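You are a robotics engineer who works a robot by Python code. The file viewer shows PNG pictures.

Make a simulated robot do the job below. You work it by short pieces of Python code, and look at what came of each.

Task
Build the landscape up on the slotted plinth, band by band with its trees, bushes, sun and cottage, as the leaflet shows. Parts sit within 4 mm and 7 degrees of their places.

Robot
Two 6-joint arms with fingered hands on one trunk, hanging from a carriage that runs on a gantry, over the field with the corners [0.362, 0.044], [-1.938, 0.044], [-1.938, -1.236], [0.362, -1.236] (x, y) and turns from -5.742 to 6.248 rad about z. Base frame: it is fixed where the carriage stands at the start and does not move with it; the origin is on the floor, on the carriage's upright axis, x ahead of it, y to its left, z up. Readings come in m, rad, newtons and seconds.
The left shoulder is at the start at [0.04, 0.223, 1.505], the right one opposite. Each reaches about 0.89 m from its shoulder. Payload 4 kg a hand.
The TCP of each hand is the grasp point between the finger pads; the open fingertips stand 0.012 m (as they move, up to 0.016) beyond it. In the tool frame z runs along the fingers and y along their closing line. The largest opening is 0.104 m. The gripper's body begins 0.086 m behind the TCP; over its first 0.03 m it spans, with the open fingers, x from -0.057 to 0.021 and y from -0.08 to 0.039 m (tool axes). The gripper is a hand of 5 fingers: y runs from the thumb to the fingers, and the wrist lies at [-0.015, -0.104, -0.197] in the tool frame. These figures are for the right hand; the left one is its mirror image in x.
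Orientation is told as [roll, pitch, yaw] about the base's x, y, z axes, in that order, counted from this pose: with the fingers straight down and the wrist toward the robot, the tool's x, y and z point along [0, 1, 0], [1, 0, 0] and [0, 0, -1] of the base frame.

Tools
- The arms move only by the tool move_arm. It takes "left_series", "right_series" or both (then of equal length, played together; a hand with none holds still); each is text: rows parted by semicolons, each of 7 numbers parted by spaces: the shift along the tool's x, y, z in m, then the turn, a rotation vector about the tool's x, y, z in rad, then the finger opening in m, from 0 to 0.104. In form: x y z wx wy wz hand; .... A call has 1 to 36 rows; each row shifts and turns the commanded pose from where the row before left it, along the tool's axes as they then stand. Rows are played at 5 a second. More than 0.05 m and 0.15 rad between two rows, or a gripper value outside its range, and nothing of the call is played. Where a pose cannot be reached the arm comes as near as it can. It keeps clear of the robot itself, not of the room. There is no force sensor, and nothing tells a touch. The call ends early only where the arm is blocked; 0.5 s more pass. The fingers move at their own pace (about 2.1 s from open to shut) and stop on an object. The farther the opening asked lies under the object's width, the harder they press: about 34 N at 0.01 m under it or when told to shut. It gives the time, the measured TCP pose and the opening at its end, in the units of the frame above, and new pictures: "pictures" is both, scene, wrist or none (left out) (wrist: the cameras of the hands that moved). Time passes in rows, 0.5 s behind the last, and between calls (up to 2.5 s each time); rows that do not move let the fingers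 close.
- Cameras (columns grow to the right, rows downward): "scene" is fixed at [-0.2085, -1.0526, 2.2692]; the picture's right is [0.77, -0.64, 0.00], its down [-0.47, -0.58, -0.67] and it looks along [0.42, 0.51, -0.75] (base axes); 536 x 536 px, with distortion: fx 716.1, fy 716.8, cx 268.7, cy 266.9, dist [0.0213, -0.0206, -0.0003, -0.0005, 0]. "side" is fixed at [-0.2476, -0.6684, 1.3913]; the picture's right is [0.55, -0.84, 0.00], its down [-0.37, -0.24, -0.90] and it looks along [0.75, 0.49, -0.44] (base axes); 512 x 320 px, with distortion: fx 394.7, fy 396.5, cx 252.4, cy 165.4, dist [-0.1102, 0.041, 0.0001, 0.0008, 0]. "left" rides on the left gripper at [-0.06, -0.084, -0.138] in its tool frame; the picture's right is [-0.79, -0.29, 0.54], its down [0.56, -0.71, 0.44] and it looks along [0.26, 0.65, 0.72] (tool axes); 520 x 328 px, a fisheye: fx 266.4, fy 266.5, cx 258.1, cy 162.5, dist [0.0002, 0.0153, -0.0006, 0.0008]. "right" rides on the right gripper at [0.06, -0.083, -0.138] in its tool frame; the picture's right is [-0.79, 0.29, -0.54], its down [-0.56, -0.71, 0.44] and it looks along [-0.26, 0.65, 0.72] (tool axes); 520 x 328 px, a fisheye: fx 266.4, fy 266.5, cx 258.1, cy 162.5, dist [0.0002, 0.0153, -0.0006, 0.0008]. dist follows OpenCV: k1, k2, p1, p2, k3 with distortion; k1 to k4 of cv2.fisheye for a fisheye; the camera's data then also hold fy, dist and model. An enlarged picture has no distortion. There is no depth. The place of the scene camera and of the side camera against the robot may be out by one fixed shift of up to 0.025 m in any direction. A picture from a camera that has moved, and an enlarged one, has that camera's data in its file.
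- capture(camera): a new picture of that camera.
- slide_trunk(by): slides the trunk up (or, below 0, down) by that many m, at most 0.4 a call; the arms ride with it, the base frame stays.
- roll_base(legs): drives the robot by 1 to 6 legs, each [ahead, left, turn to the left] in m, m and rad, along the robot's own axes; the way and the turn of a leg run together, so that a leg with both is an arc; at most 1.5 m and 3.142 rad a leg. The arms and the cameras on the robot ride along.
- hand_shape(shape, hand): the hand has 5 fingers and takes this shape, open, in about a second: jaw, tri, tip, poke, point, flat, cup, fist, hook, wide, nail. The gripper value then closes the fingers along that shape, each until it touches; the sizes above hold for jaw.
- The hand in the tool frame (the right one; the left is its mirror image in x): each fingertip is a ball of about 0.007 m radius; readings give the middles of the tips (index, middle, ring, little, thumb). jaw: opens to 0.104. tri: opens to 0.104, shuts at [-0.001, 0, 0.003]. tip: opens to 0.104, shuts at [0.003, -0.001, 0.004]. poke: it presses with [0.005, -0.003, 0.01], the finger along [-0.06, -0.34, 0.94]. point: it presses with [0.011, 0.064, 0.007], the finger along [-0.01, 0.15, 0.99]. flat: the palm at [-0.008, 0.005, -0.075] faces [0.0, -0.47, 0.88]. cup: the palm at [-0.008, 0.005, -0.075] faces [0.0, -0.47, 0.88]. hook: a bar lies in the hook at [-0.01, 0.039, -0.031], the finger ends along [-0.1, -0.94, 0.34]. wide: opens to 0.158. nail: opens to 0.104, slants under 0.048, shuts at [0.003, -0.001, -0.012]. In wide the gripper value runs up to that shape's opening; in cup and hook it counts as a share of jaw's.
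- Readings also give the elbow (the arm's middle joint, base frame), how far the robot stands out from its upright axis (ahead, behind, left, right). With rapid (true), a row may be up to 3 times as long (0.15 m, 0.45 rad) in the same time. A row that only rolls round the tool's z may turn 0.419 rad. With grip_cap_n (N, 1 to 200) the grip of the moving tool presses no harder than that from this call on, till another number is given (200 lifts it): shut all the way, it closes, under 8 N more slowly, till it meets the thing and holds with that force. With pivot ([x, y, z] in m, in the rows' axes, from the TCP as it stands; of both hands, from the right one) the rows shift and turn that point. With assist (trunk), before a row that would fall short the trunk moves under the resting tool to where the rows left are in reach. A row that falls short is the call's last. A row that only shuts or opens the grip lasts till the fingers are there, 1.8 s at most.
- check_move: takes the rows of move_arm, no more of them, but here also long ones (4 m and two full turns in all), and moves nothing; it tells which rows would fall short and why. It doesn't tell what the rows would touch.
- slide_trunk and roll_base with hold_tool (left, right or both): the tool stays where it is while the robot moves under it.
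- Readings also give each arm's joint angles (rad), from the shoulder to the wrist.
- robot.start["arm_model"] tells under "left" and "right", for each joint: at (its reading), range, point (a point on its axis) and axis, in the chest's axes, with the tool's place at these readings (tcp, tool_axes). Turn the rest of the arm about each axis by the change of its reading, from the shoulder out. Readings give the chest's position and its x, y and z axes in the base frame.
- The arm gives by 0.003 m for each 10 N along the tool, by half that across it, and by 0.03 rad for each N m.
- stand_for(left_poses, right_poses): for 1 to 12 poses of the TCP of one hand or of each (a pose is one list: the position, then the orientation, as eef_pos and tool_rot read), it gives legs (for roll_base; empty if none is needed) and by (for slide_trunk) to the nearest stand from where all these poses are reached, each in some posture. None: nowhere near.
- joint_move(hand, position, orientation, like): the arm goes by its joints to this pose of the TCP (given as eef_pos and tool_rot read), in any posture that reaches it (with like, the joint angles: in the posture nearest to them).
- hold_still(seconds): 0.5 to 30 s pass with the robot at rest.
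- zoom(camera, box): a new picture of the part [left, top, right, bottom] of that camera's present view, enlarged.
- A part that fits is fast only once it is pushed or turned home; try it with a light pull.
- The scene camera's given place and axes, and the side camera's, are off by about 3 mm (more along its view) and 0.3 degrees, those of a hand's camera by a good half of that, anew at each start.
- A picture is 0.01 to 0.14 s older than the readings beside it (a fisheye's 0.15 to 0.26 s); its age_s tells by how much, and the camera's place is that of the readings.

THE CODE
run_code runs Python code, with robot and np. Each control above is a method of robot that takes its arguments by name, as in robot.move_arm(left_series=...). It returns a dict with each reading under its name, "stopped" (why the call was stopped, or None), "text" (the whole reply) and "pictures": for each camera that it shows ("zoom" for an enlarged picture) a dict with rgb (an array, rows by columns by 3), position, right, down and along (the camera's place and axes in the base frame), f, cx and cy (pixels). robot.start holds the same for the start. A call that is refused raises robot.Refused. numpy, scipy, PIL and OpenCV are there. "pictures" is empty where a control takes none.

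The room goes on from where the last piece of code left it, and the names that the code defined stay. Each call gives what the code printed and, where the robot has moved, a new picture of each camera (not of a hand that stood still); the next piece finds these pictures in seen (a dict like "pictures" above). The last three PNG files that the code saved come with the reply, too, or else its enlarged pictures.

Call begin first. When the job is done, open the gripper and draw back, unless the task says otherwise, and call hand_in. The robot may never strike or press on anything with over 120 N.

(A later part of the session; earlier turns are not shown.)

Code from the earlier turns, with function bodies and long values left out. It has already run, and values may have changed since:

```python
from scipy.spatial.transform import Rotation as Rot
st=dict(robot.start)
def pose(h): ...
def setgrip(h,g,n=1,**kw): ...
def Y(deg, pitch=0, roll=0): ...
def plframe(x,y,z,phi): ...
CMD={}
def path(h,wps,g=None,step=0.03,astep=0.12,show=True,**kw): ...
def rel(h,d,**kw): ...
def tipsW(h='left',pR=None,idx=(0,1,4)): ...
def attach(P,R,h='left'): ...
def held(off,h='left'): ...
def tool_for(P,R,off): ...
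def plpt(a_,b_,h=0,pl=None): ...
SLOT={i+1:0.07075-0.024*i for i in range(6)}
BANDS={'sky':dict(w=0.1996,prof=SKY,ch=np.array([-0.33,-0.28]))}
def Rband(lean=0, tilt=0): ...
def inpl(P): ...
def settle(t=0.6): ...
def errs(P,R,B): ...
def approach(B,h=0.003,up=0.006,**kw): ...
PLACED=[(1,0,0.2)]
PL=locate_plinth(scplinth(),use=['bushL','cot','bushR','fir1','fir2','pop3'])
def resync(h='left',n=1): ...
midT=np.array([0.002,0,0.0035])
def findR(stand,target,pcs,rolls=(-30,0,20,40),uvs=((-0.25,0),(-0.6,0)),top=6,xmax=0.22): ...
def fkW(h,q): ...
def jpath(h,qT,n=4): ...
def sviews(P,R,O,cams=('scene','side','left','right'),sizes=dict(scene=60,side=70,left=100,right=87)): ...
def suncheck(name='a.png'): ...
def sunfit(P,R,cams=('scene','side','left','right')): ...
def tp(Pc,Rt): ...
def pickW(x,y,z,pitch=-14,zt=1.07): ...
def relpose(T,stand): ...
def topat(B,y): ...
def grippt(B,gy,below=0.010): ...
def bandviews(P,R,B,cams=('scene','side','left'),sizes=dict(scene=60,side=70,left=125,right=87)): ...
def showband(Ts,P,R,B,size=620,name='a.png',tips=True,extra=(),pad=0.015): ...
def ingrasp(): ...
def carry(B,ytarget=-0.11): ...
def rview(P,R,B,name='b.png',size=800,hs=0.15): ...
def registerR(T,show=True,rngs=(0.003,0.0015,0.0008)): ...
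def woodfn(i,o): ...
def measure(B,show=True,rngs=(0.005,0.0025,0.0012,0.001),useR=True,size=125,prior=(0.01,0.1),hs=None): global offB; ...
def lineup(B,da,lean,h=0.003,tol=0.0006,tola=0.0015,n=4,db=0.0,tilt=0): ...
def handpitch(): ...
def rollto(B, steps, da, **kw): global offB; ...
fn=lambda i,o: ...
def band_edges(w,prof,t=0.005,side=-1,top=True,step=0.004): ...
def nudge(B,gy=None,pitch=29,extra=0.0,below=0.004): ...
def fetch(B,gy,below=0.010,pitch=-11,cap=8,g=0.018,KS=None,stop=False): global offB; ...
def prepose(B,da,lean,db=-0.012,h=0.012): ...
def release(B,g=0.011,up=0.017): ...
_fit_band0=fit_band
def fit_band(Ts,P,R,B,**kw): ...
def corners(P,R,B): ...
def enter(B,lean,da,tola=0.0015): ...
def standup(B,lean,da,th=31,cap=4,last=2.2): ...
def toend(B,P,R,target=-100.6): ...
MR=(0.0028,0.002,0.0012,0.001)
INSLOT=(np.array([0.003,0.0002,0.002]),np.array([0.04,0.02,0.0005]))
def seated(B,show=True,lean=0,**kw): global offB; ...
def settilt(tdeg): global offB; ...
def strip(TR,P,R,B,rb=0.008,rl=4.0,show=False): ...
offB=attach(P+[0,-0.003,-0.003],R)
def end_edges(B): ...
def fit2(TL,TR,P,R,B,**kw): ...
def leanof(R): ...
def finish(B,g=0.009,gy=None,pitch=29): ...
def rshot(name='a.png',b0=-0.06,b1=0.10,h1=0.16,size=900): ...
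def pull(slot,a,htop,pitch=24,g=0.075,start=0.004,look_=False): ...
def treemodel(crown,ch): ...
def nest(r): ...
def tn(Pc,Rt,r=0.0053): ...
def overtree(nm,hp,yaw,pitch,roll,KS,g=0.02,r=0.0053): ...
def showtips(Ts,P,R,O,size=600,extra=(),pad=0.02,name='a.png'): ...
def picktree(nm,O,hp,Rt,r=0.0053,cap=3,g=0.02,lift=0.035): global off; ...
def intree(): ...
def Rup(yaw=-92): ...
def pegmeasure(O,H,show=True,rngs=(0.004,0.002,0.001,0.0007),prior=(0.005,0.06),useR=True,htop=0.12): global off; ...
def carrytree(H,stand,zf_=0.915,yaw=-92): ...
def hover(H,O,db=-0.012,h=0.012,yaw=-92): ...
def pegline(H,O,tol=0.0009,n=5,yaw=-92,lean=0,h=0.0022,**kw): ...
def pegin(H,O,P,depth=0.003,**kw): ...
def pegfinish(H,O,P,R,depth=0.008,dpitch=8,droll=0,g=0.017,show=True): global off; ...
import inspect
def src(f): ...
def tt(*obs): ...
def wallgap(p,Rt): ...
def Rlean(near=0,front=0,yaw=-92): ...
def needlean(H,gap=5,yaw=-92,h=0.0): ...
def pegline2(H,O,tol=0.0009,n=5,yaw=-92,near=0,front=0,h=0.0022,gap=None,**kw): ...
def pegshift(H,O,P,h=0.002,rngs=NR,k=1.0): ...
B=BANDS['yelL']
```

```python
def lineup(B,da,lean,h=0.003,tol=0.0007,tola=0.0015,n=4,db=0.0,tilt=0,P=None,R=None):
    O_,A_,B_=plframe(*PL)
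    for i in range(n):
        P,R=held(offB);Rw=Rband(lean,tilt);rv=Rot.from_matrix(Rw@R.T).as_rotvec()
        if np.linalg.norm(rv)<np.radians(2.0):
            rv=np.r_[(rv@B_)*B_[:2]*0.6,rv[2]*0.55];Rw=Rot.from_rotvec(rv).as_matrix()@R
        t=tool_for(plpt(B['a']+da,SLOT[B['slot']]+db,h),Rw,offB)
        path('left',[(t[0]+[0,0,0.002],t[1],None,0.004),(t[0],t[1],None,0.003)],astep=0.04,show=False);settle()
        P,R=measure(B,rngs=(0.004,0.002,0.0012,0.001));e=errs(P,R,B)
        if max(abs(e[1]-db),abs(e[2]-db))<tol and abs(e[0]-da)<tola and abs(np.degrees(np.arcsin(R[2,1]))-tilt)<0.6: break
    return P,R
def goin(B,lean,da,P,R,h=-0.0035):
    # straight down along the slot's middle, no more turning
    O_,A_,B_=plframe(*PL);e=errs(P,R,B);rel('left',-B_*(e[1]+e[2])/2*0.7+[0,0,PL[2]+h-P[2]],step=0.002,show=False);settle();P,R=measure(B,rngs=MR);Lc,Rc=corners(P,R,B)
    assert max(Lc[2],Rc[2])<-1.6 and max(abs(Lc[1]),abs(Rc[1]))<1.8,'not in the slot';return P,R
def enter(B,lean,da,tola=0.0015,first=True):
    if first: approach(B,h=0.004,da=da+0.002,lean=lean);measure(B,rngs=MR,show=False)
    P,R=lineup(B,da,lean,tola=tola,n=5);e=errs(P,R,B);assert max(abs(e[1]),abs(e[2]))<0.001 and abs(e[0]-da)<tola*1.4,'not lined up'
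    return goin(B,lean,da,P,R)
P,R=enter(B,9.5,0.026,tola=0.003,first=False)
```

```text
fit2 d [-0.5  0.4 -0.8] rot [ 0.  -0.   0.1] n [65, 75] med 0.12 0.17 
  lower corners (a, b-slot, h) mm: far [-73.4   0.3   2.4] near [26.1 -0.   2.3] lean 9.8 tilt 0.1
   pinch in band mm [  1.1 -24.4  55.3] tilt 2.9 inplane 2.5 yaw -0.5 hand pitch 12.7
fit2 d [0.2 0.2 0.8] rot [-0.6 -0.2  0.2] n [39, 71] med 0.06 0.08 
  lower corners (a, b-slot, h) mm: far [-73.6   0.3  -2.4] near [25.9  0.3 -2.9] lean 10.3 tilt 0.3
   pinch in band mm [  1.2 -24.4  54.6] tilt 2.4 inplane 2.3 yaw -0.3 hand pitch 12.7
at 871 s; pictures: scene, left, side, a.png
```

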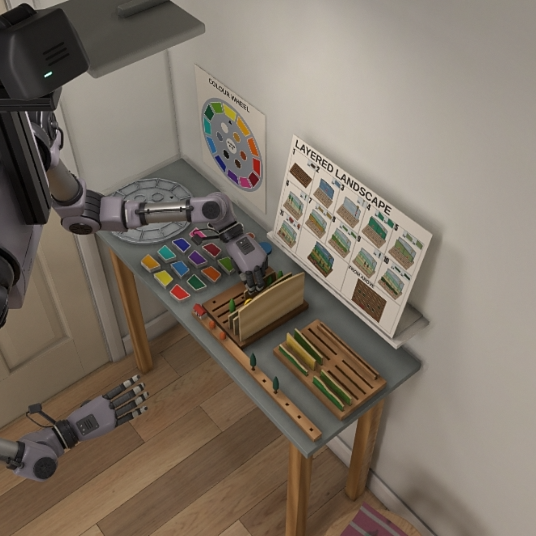

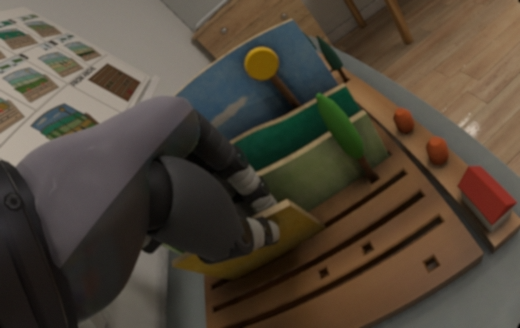

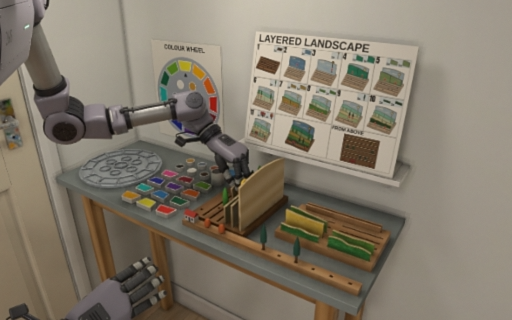

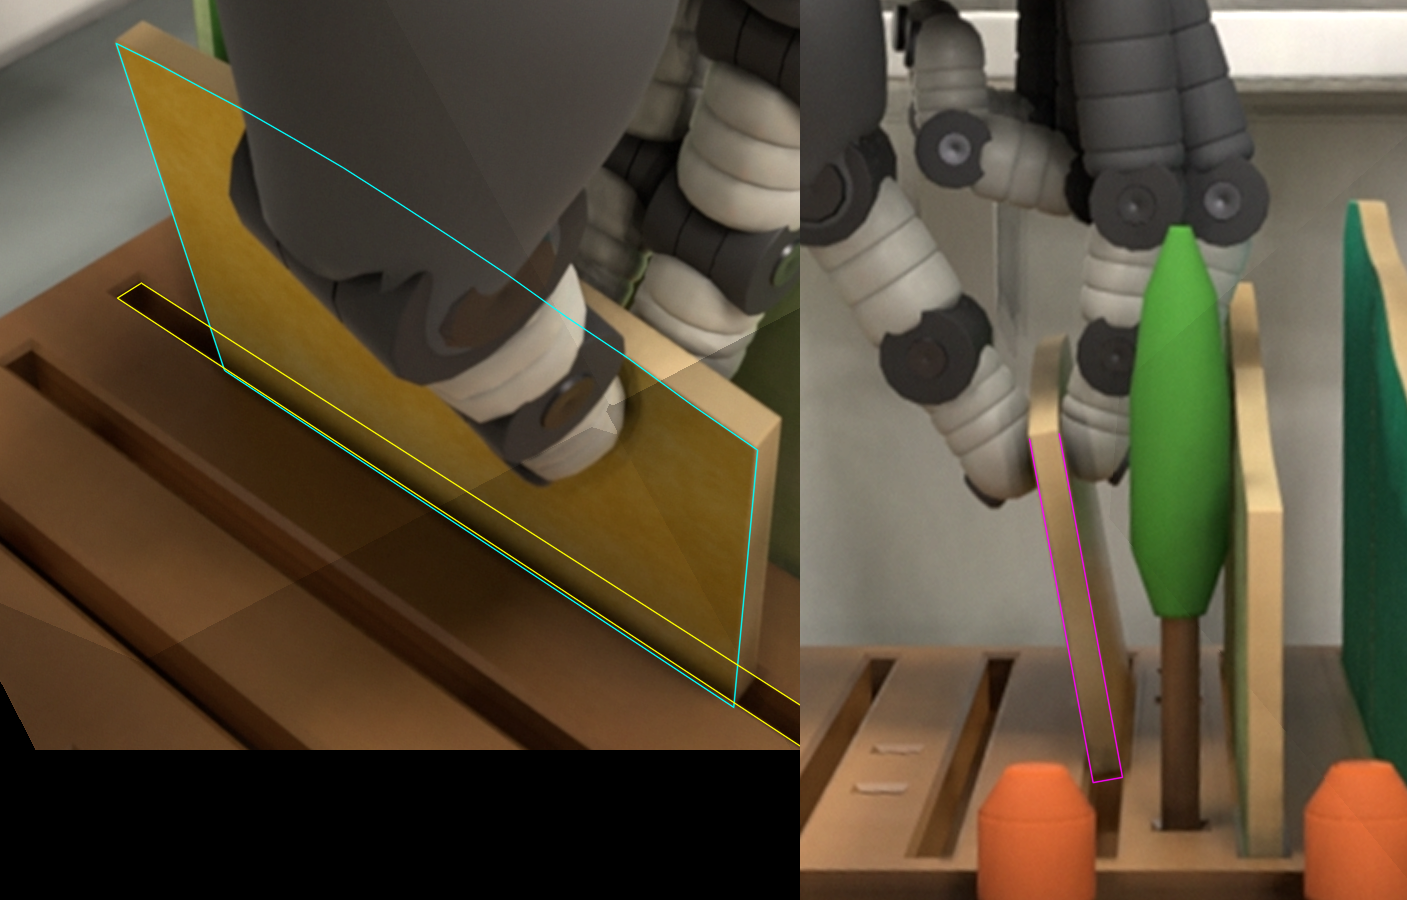

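```python
P,R=standup(B,9.5,0.026,th=31,cap=4)
```

```text
fit2 d [0.5 0.4 0.7] rot [-0.2  0.   0.4] n [35, 52] med 0.05 0.11 
  lower corners (a, b-slot, h) mm: far [-74.4  -0.2  -6. ] near [25.1  0.6 -6. ] lean 7.1 tilt -0.0
   pinch in band mm [  2.3 -24.9  54.2] tilt 18.4 inplane 2.1 yaw -0.5 hand pitch 25.5
fit2 d [0.1 0.4 0. ] rot [-0.5  0.1  0.5] n [34, 52] med 0.07 0.29 
  lower corners (a, b-slot, h) mm: far [-74.1  -0.2 -11.8] near [ 25.4   0.5 -11.7] lean 1.5 tilt -0.1
   pinch in band mm [  1.2 -25.1  54.6] tilt 29.5 inplane 2.0 yaw -0.4 hand pitch 30.9
at 876 s; pictures: scene, left, side, a.png
```

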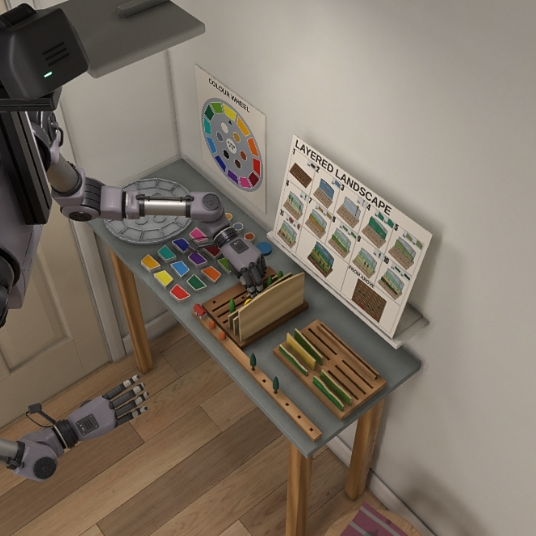

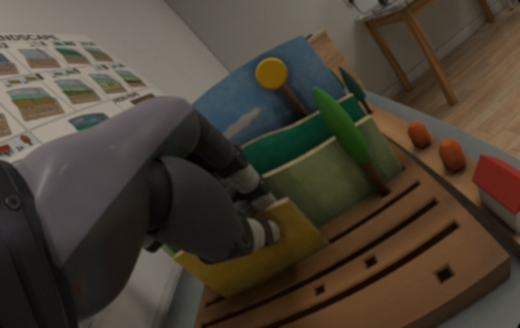

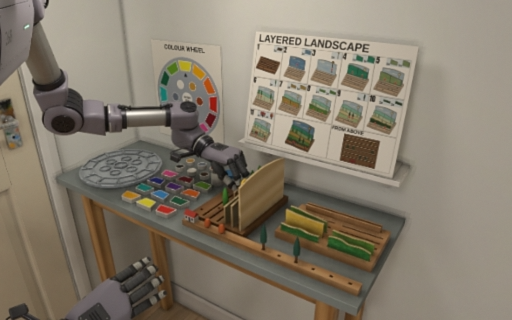

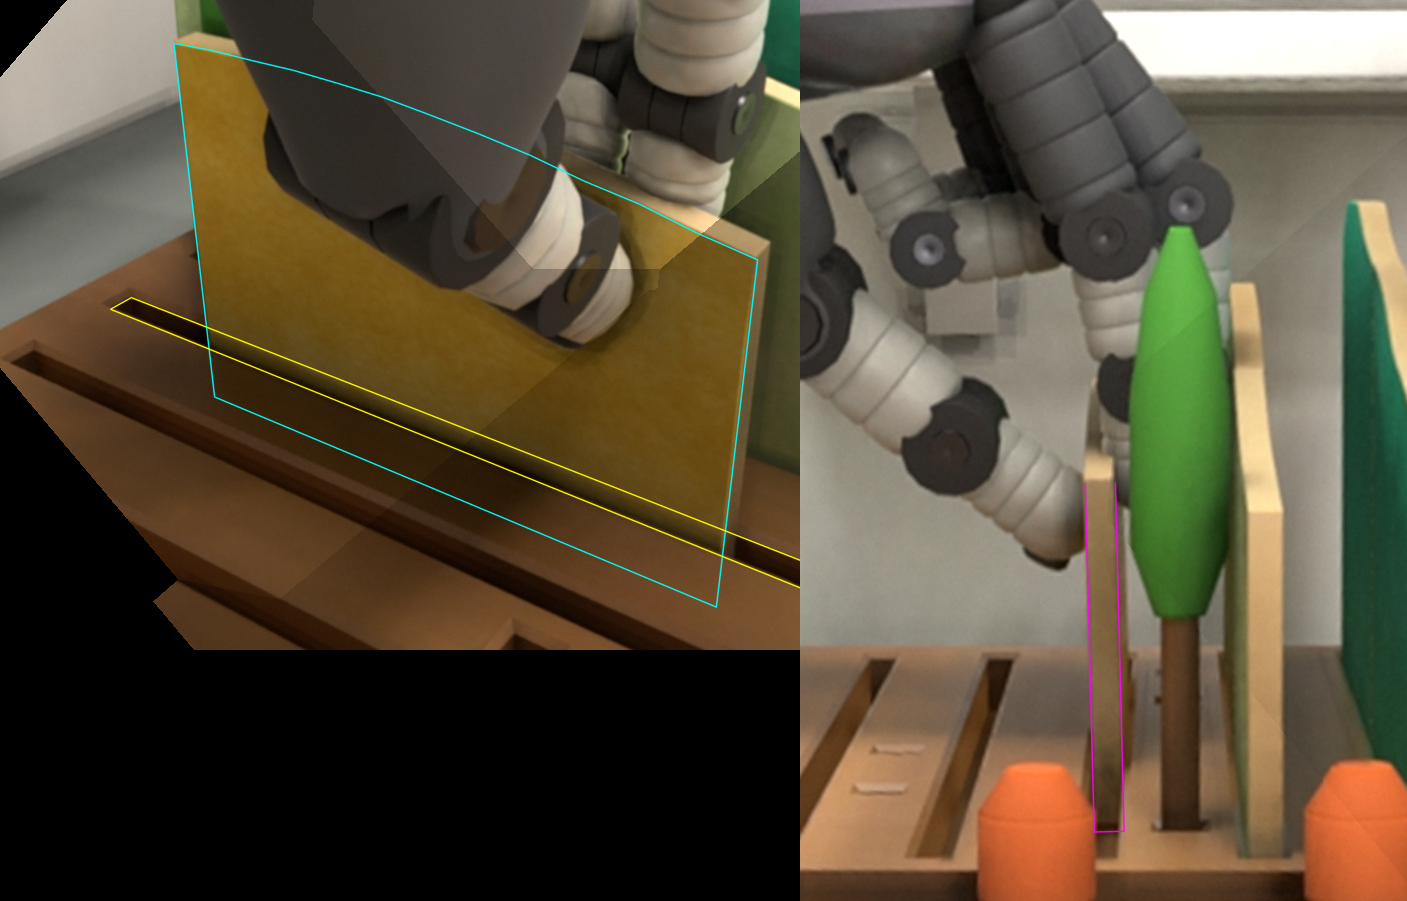

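```python
O_,A_,B_=plframe(*PL)
rel('left',-A_*0.011,step=0.002,show=False);settle();P,R=measure(B,rngs=MR,show=False)
B['da']=errs(P,R,B)[0];release(B,g=0.009);P,R=seated(B,lean=1.5)
```

```text
fit2 d [-0.6  0.2  0.1] rot [ 0.   0.3 -0.2] n [34, 52] med 0.08 0.26 
  lower corners (a, b-slot, h) mm: far [-84.5   0.2 -11.9] near [ 15.    0.8 -11.3] lean 1.8 tilt -0.4
   pinch in band mm [  1.3 -24.8  54.3] tilt 29.2 inplane 2.3 yaw -0.5 hand pitch 30.9
fit2 d [ 0.7 -0.2 -0.2] rot [ 1.4 -0.   0. ] n [36, 81] med 0.12 0.16 
  lower corners (a, b-slot, h) mm: far [-85.2   0.5 -12.3] near [ 14.3   0.5 -12.2] lean 0.1 tilt -0.0
   pinch in band mm [-29.4 -25.7 107.1] tilt 31.0 inplane 2.1 yaw -1.1 hand pitch 31.2
at 883 s; pictures: scene, left, side, a.png
```

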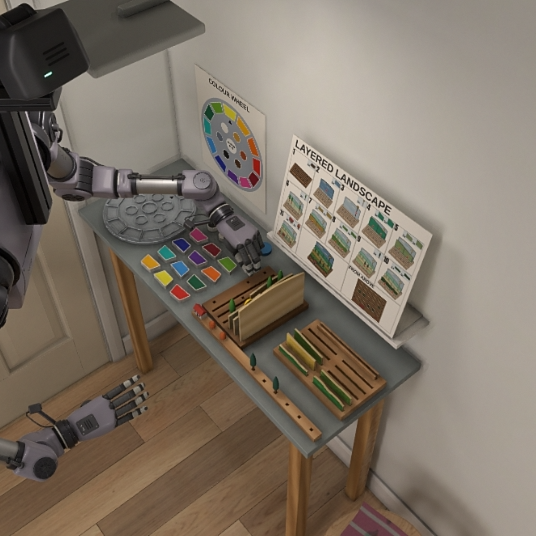

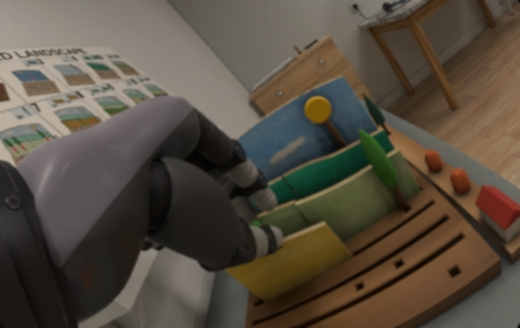

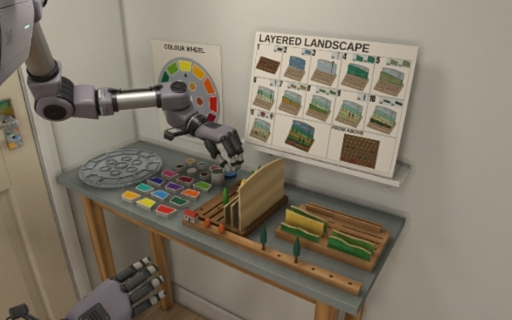

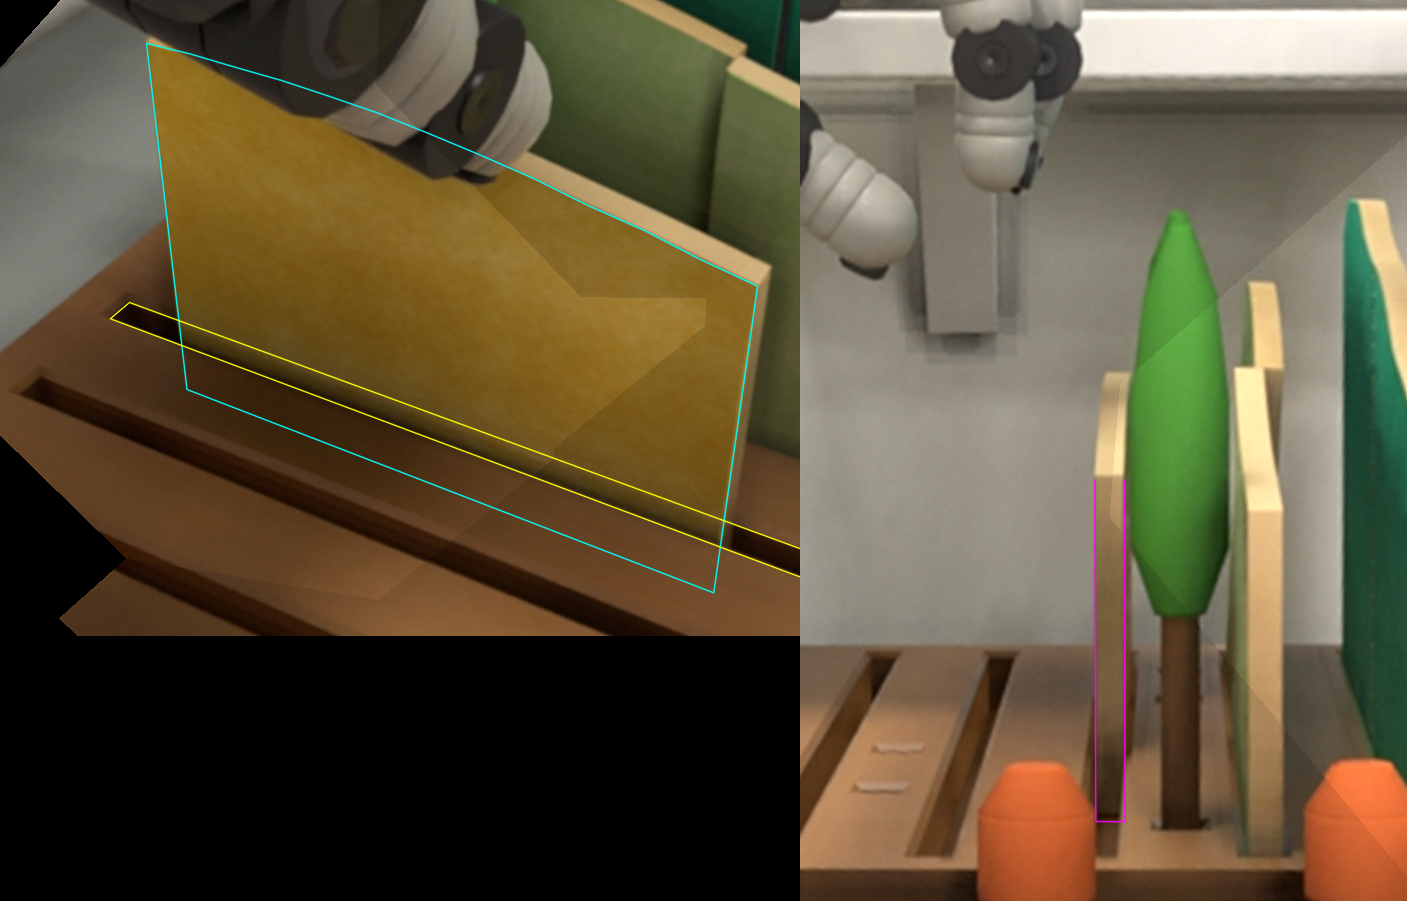

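```python
def pushpose(B,anear,h=0.022,pitch=22,roll=10,gap=0.0):
    Rt=Y(-92,-pitch,roll);tip=np.array(st['left_fingertips'][1]);return plpt(anear+0.0072+gap,SLOT[B['slot']],h)-Rt@tip,Rt
setgrip('left',0.002,grip_cap_n=4);resync();print(st['left_fingertips'])
an=corners(P,R,B)[1][0]/1000;p1,R1=pushpose(B,an,gap=0.005)
path('left',[(p1+[0,0,0.05]-B_*0.02,R1,None,0.015),(p1+[0,0,0.02]-B_*0.008,R1,None,0.01),(p1,R1,None,0.005)],show=False);settle(0.5)
P,R=seated(B);print([np.round(inpl(t)-[0,SLOT[4]*1000,0],1) for t in tipsW('left')])
```

```text
[[-0.006, 0.0061, 0.0038], [0.0101, 0.0037, 0.0044], [0.026, -0.0064, -0.0576], [0.0424, -0.0091, -0.064], [-0.0004, -0.0039, 0.0034]]
fit2 d [ 0.8  0.1 -0.2] rot [-0.3 -0.7  0. ] n [26, 27] med 0.1 0.16 
  lower corners (a, b-slot, h) mm: far [-85.3   0.1 -11.6] near [ 14.2   0.1 -12.8] lean 0.3 tilt 0.7
   pinch in band mm [ -3.2 -69.8  33.2] tilt 21.7 inplane 8.6 yaw -3.7 hand pitch 22.1
[array([43. ,  2.1, 21.4]), array([27. , -1. , 22.5]), array([37.5, -7.7, 18.9])]
at 887 s; pictures: scene, left, side, a.png
```

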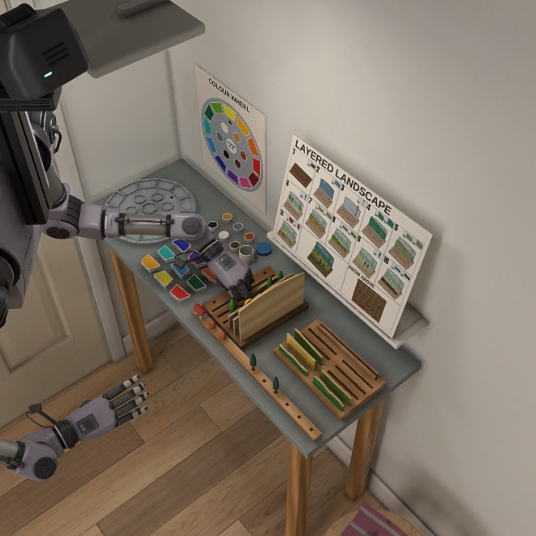

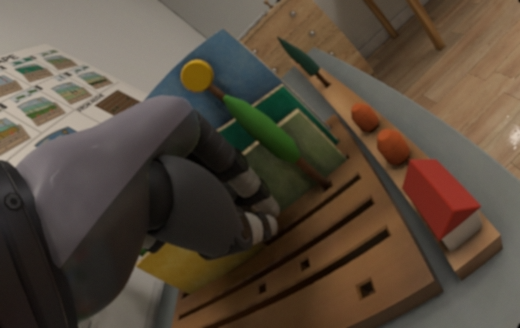

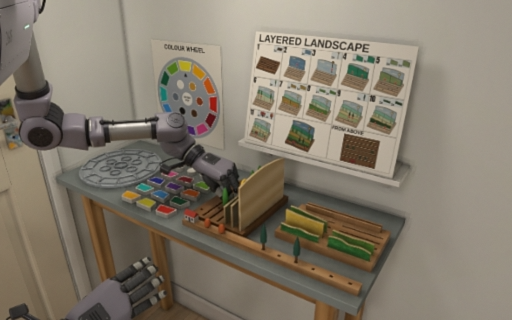

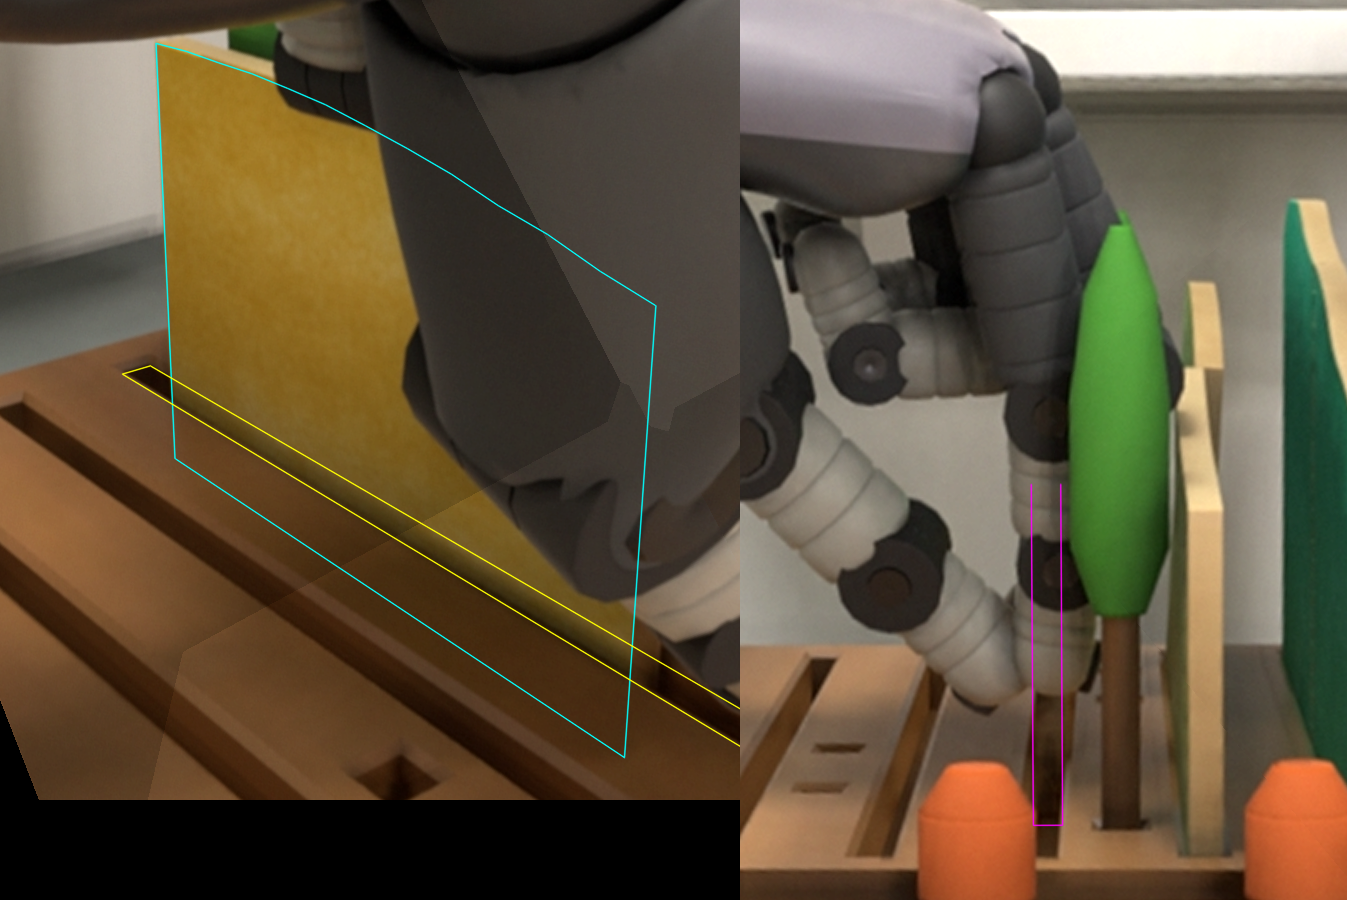

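```python
def pushend(B,an,pitch=27,h=0.022,roll=10,target=-100.5):
    O_,A_,B_=plframe(*PL);a_=0.002;p1,R1=pushpose(B,a_,pitch=pitch,h=h,roll=roll)
    path('left',[(p1,R1,None,0.003)],show=False);settle(0.5);B['da']=a_-B['w']/2-B['a']
    for i in range(4):
        P,R=seated(B,useR=False);Lc,Rc=corners(P,R,B);B['da']=errs(P,R,B)[0];d=Lc[0]-target
        if d<0.45: break
        rel('left',-A_*(d+0.1)/1000,step=0.0015,show=False);settle(0.5);B['da']-=d/1000
    p=CMD['left'][0];path('left',[(p+A_*0.004,None,None,0.003),(p+A_*0.006-B_*0.008+[0,0,0.02],None,None,0.008),(p+A_*0.004-B_*0.025+[0,0,0.06],None,None,0.012)],show=False);settle()
    return seated(B)
p1,R1=pushpose(B,an,gap=0.005,pitch=27);path('left',[(p1,R1)],astep=0.04,show=False)
P,R=pushend(B,an)
```

```text
fit2 d [-0.6  0.  -0.2] rot [0. 0. 0.] n [19] med 0.04 None 
  lower corners (a, b-slot, h) mm: far [-96.9   0.2 -12.2] near [  2.6   0.2 -12.2] lean -0.0 tilt -0.0
   pinch in band mm [ -3.3 -64.5  32. ] tilt 27.0 inplane 8.9 yaw -4.5 hand pitch 26.6
fit2 d [-0.9  0.  -0.2] rot [ 0.7 -0.1  0. ] n [19] med 0.04 None 
  lower corners (a, b-slot, h) mm: far [-99.6   0.2 -12.1] near [ -0.1   0.2 -12.3] lean -0.7 tilt 0.1
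   pinch in band mm [ -3.7 -63.4  32.1] tilt 27.7 inplane 8.7 yaw -4.6 hand pitch 26.6
fit2 d [ 0.1  0.  -0. ] rot [ 0.1 -0.   0. ] n [19] med 0.04 None 
  lower corners (a, b-slot, h) mm: far [-100.6    0.2  -12. ] near [ -1.1   0.2 -12. ] lean -0.1 tilt 0.0
   pinch in band mm [ -3.3 -63.5  31.9] tilt 27.1 inplane 8.9 yaw -4.5 hand pitch 26.6
fit2 d [ 0.3 -0.3 -0.6] rot [-0.3 -0.6  0. ] n [43, 76] med 0.1 0.22 
  lower corners (a, b-slot, h) mm: far [-100.9    0.5  -12.1] near [ -1.4   0.5 -13.1] lean 0.2 tilt 0.6
   pinch in band mm [-28.2 -66.8  93.2] tilt 26.7 inplane 8.3 yaw -4.5 hand pitch 26.7
at 895 s; pictures: scene, left, side, a.png
```

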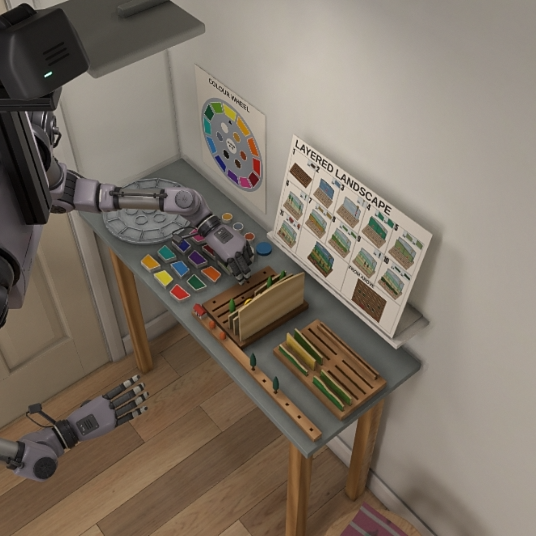

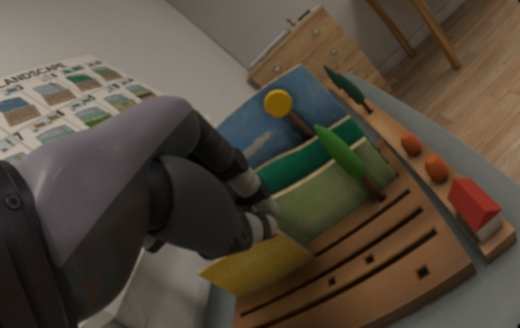

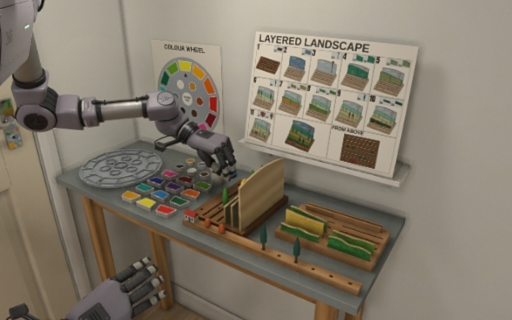

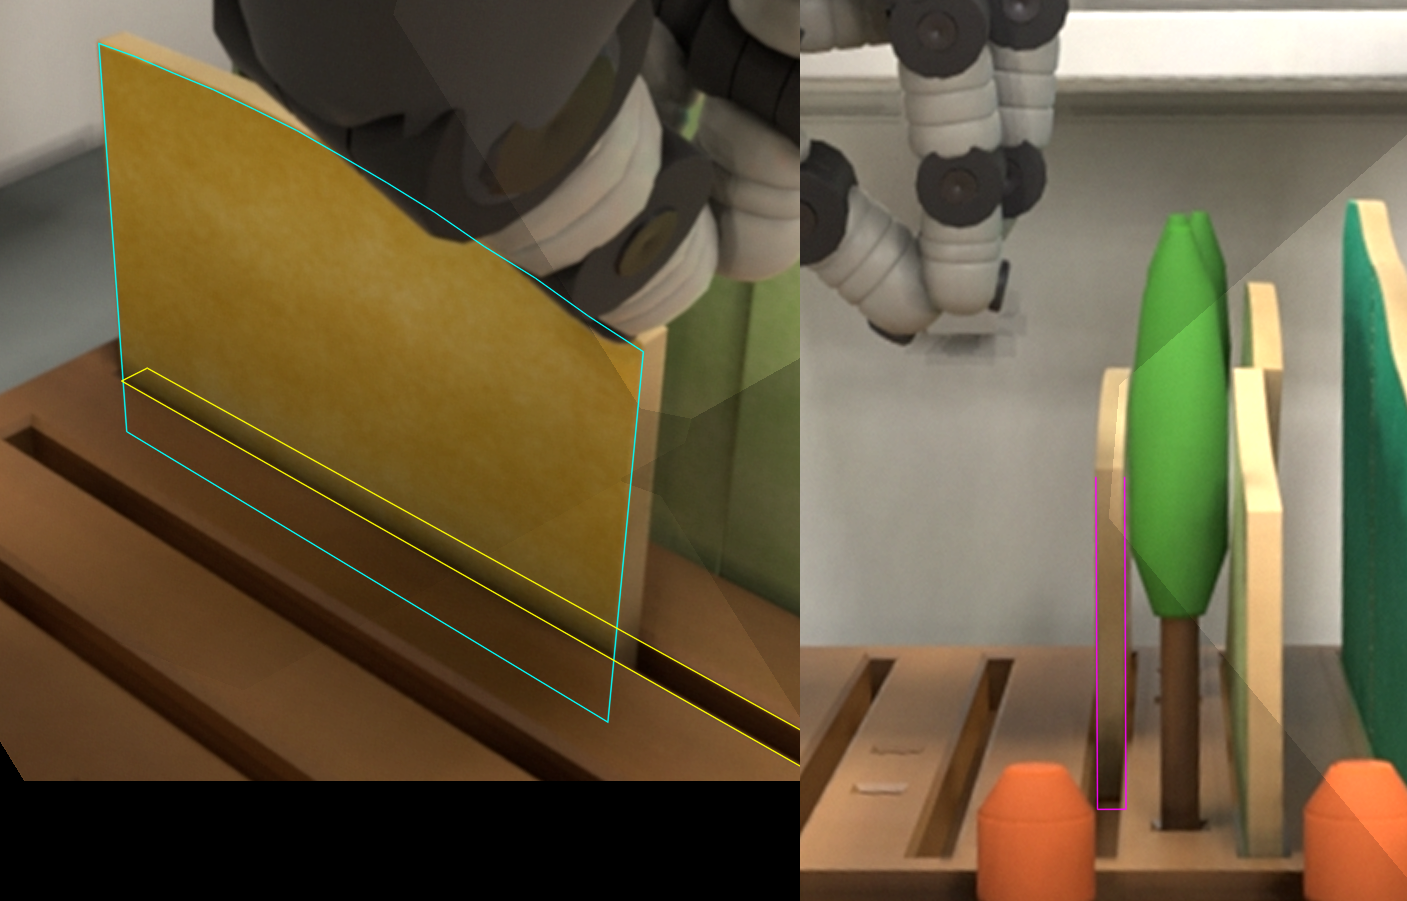

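```python
B['da']=-0.0007
print(list(BANDS));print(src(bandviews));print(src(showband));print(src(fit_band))
B=BANDS['yelR'];Cg=fetch(B,0.004,below=0.008,pitch=-15,g=0.010,stop=True);print(Cg,B['KS'],st['left_fingertips'])
P,R=B['rack']-np.array([0,0,0.012]),np.eye(3);Ts=bandviews(P,R,B);P,R=fit_band(Ts,P,R,B);showband(Ts,P,R,B);print([np.round((t-P)@R*1000,1) for t in tipsW('left')])
```

```text
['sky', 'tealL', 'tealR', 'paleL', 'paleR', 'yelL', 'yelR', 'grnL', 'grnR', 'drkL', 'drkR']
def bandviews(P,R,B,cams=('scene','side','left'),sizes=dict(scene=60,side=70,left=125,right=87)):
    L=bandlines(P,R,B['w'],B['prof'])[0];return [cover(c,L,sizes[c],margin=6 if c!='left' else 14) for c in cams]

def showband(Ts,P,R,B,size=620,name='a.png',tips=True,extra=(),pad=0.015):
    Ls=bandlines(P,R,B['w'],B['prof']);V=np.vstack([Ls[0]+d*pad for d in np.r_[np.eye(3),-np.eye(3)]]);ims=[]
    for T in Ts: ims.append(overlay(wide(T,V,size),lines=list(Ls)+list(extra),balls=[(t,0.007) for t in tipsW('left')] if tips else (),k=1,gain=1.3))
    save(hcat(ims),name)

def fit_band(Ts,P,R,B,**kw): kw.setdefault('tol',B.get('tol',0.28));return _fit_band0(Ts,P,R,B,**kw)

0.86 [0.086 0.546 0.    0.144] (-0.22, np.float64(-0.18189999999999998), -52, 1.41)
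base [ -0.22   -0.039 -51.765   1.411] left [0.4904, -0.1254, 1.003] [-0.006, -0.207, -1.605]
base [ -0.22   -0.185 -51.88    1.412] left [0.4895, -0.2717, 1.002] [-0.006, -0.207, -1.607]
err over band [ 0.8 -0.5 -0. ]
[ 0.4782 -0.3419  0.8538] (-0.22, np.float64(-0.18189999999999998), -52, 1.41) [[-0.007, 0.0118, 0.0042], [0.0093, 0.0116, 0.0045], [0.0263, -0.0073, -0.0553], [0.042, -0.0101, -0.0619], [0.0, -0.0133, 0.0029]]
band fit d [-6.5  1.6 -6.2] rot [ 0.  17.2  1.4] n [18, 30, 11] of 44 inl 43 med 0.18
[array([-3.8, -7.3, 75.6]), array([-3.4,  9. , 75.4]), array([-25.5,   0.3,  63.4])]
at 908 s; pictures: scene, right, left, side, a.png
```

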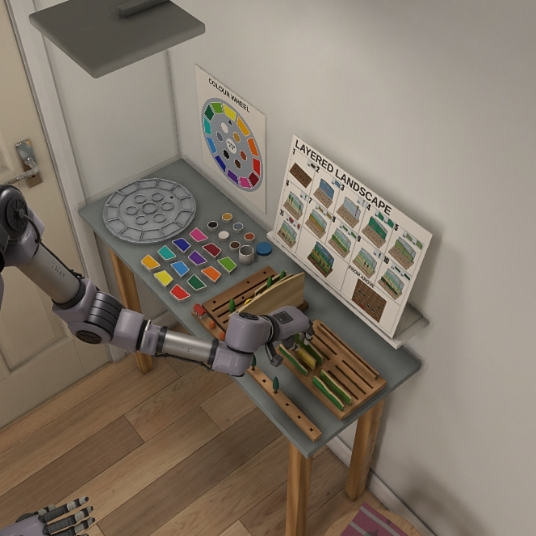

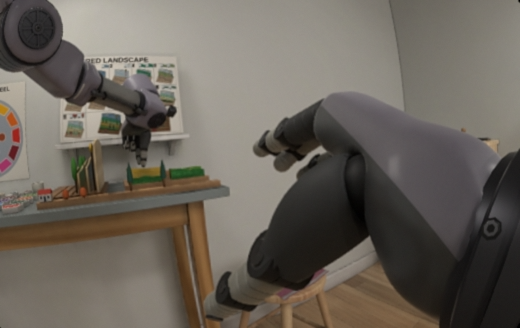

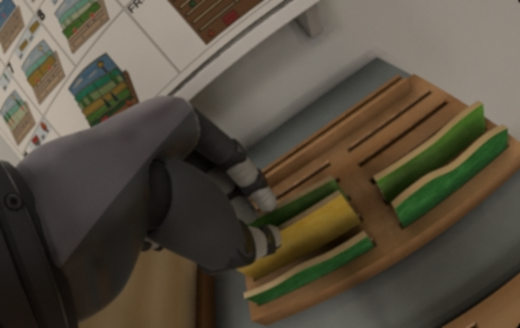

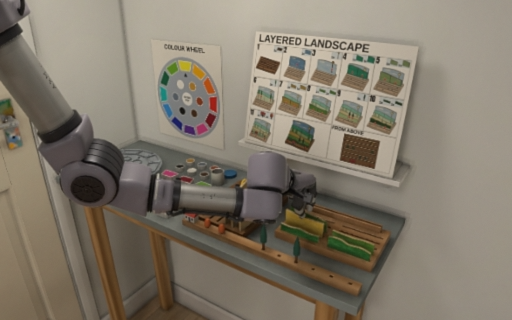

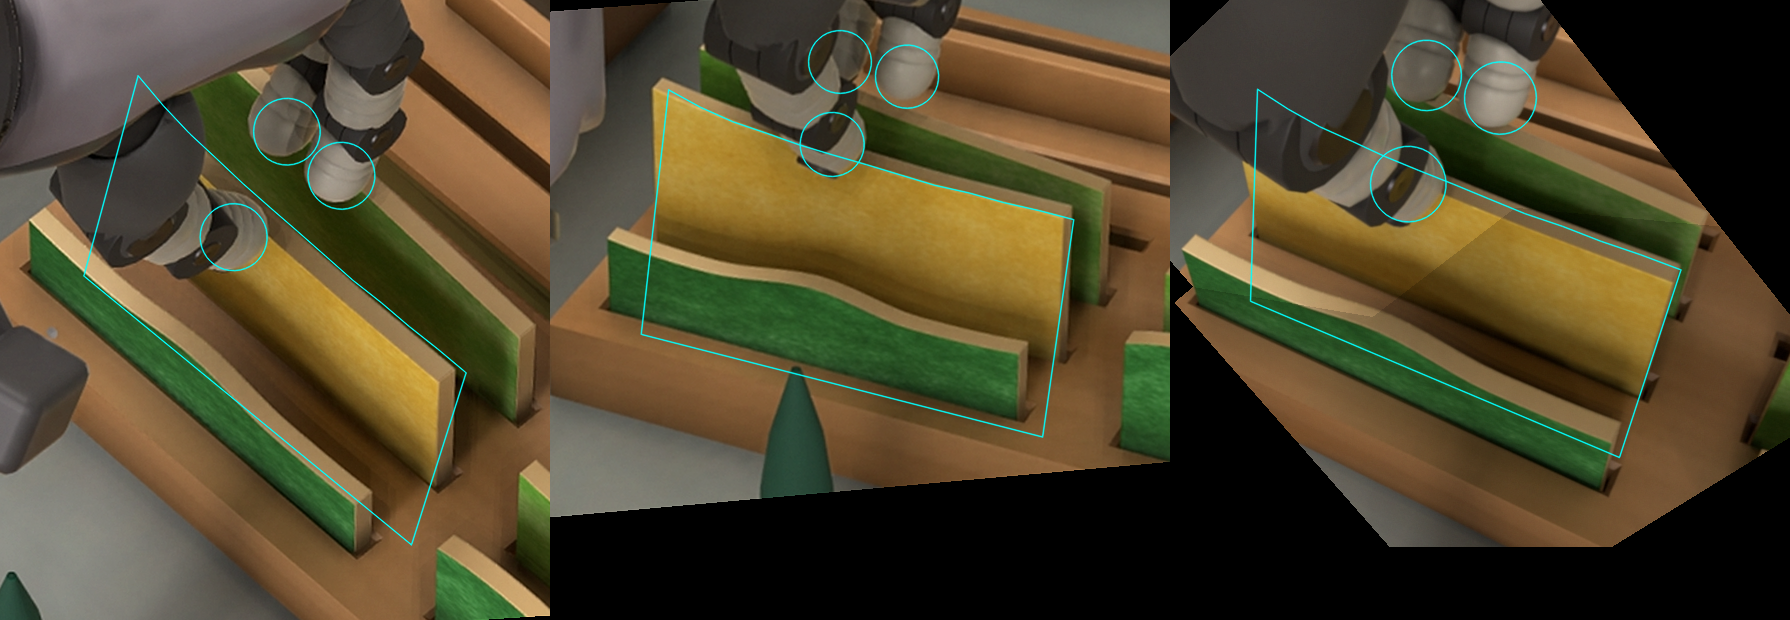

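```python
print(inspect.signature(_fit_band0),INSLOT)
P,R=B['rack']-np.array([0,0,0.012]),np.eye(3);P,R=fit_band(Ts,P,R,B,rngs=(0.0015,0.001,0.001),prior=(0.001,0.008));showband(Ts,P,R,B);print([np.round((t-P)@R*1000,1) for t in tipsW('left')])
```

```text
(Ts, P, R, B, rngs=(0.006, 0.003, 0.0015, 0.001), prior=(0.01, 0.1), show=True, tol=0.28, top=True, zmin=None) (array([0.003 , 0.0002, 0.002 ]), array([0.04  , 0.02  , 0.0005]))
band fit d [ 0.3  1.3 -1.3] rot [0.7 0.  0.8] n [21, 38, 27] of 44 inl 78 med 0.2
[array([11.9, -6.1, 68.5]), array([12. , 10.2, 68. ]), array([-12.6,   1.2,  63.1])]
at 908 s; pictures: a.png
```

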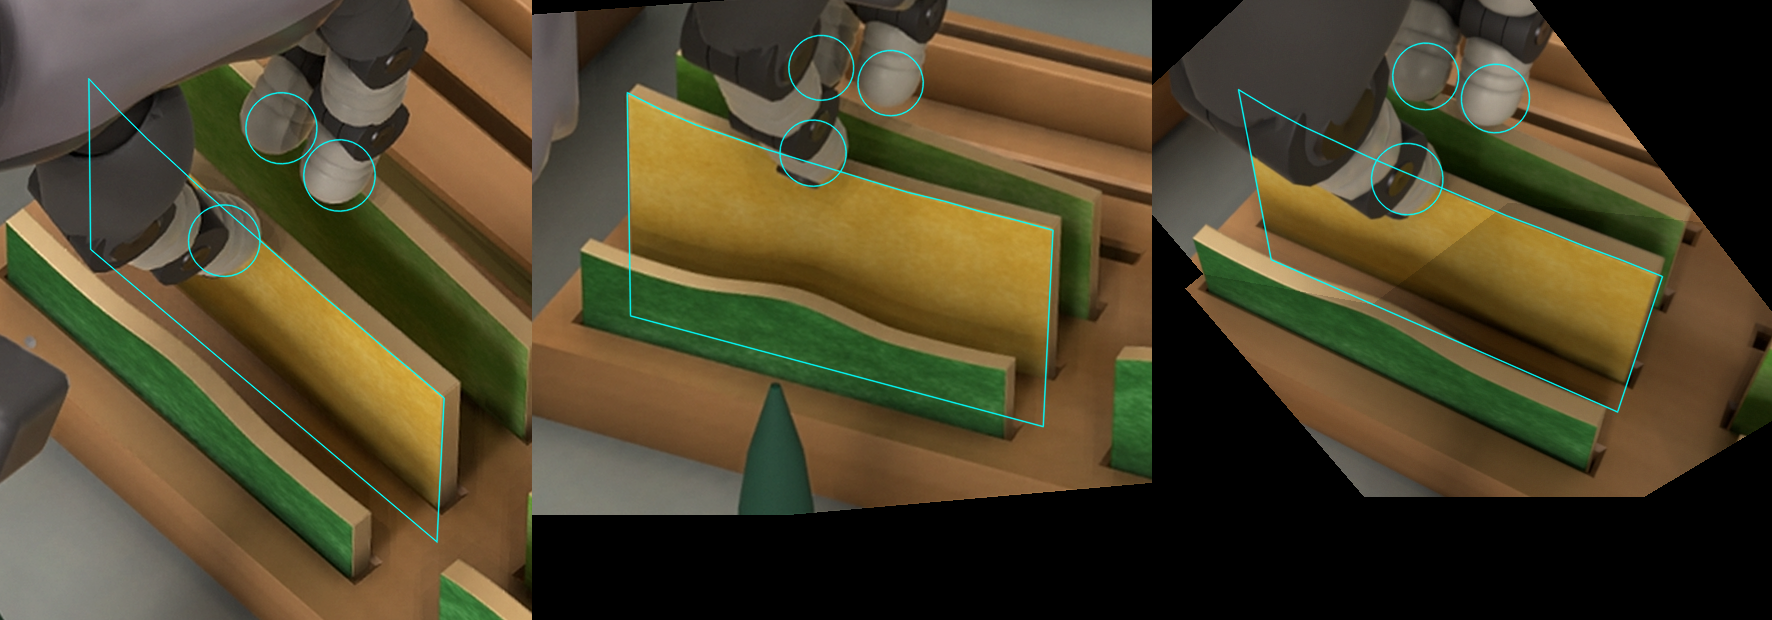

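```python
def takeband(B,P0,R0b,dx=-0.0008,dz=0.0,pitch2=-9,cap0=4,cap=8,g=None):
    global offB
    p,Rt=CMD['left'];Cw=P0+R0b@[0,B['gy'],B['H']];pm,Rm=pose('left');d=Cw-(pm+Rm@midT)+[dx,0,dz];d[1]=0
    path('left',[(p+[d[0],0,-0.004],None,g,0.004),(p+d,None,g,0.004)],show=False);settle(0.5);print('tips',[np.round((t-P0)@R0b*1000,1) for t in tipsW('left')])
    setgrip('left',0.0,grip_cap_n=cap0);settle(0.8);resync();print('tips',[np.round((t-P0)@R0b*1000,1) for t in tipsW('left')])
    p,Rt=CMD['left'];c=p+Rt@midT;R2=Y(0,pitch2);t1=tp(c+[0,0,0.006],Rt);t2=tp(c+[0,0,0.016],R2)
    path('left',[(t1[0],t1[1],None,0.003),(t2[0],t2[1],None,0.003)],astep=0.035,show=False)
    offB=attach(P0+[0,0,0.016],R0b);p,Rt=CMD['left']
    path('left',[(p+[0,0,max(0.04,0.95-p[2]+B['H']*0.4)],None,None,0.015)],show=False,grip_cap_n=cap);settle();resync()
    settilt(5);P,R=held(offB);Ts=bandviews(P,R,B);P,R=fit_band(Ts,P,R,B);offB=attach(P,R);print(ingrasp(),st['left_fingertips']);showband(Ts,P,R,B);return P,R
P,R=takeband(B,P,R,dz=0.0005)
```

```text
tips [array([10. , -5.5, 48.4]), array([10.2, 10.8, 47.8]), array([-14.4,   1.8,  43. ])]
tips [array([ 6.4, -4.6, 48.1]), array([ 6.6, 11.4, 46.9]), array([-9.8,  2.9, 44. ])]
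no paint seen in scene
no paint seen in side
no paint seen in scene
no paint seen in side
no paint seen in left
no paint seen in scene
no paint seen in side
no paint seen in scene
no paint seen in side
band fit d [-0. -0. -0.] rot [ 0. -0. -0.] n [10] of 74 inl 1 med 0.72
pinch in band mm [-1.4  3.6 45.7] tilt 5.0 inplane -0.8 yaw 0.8 [[-0.0058, 0.005, 0.0043], [0.0105, 0.0034, 0.0034], [0.027, -0.0044, -0.0653], [0.0426, -0.0078, -0.0698], [-0.0003, -0.0043, 0.0033]]
at 916 s; pictures: scene, left, side, a.png
```

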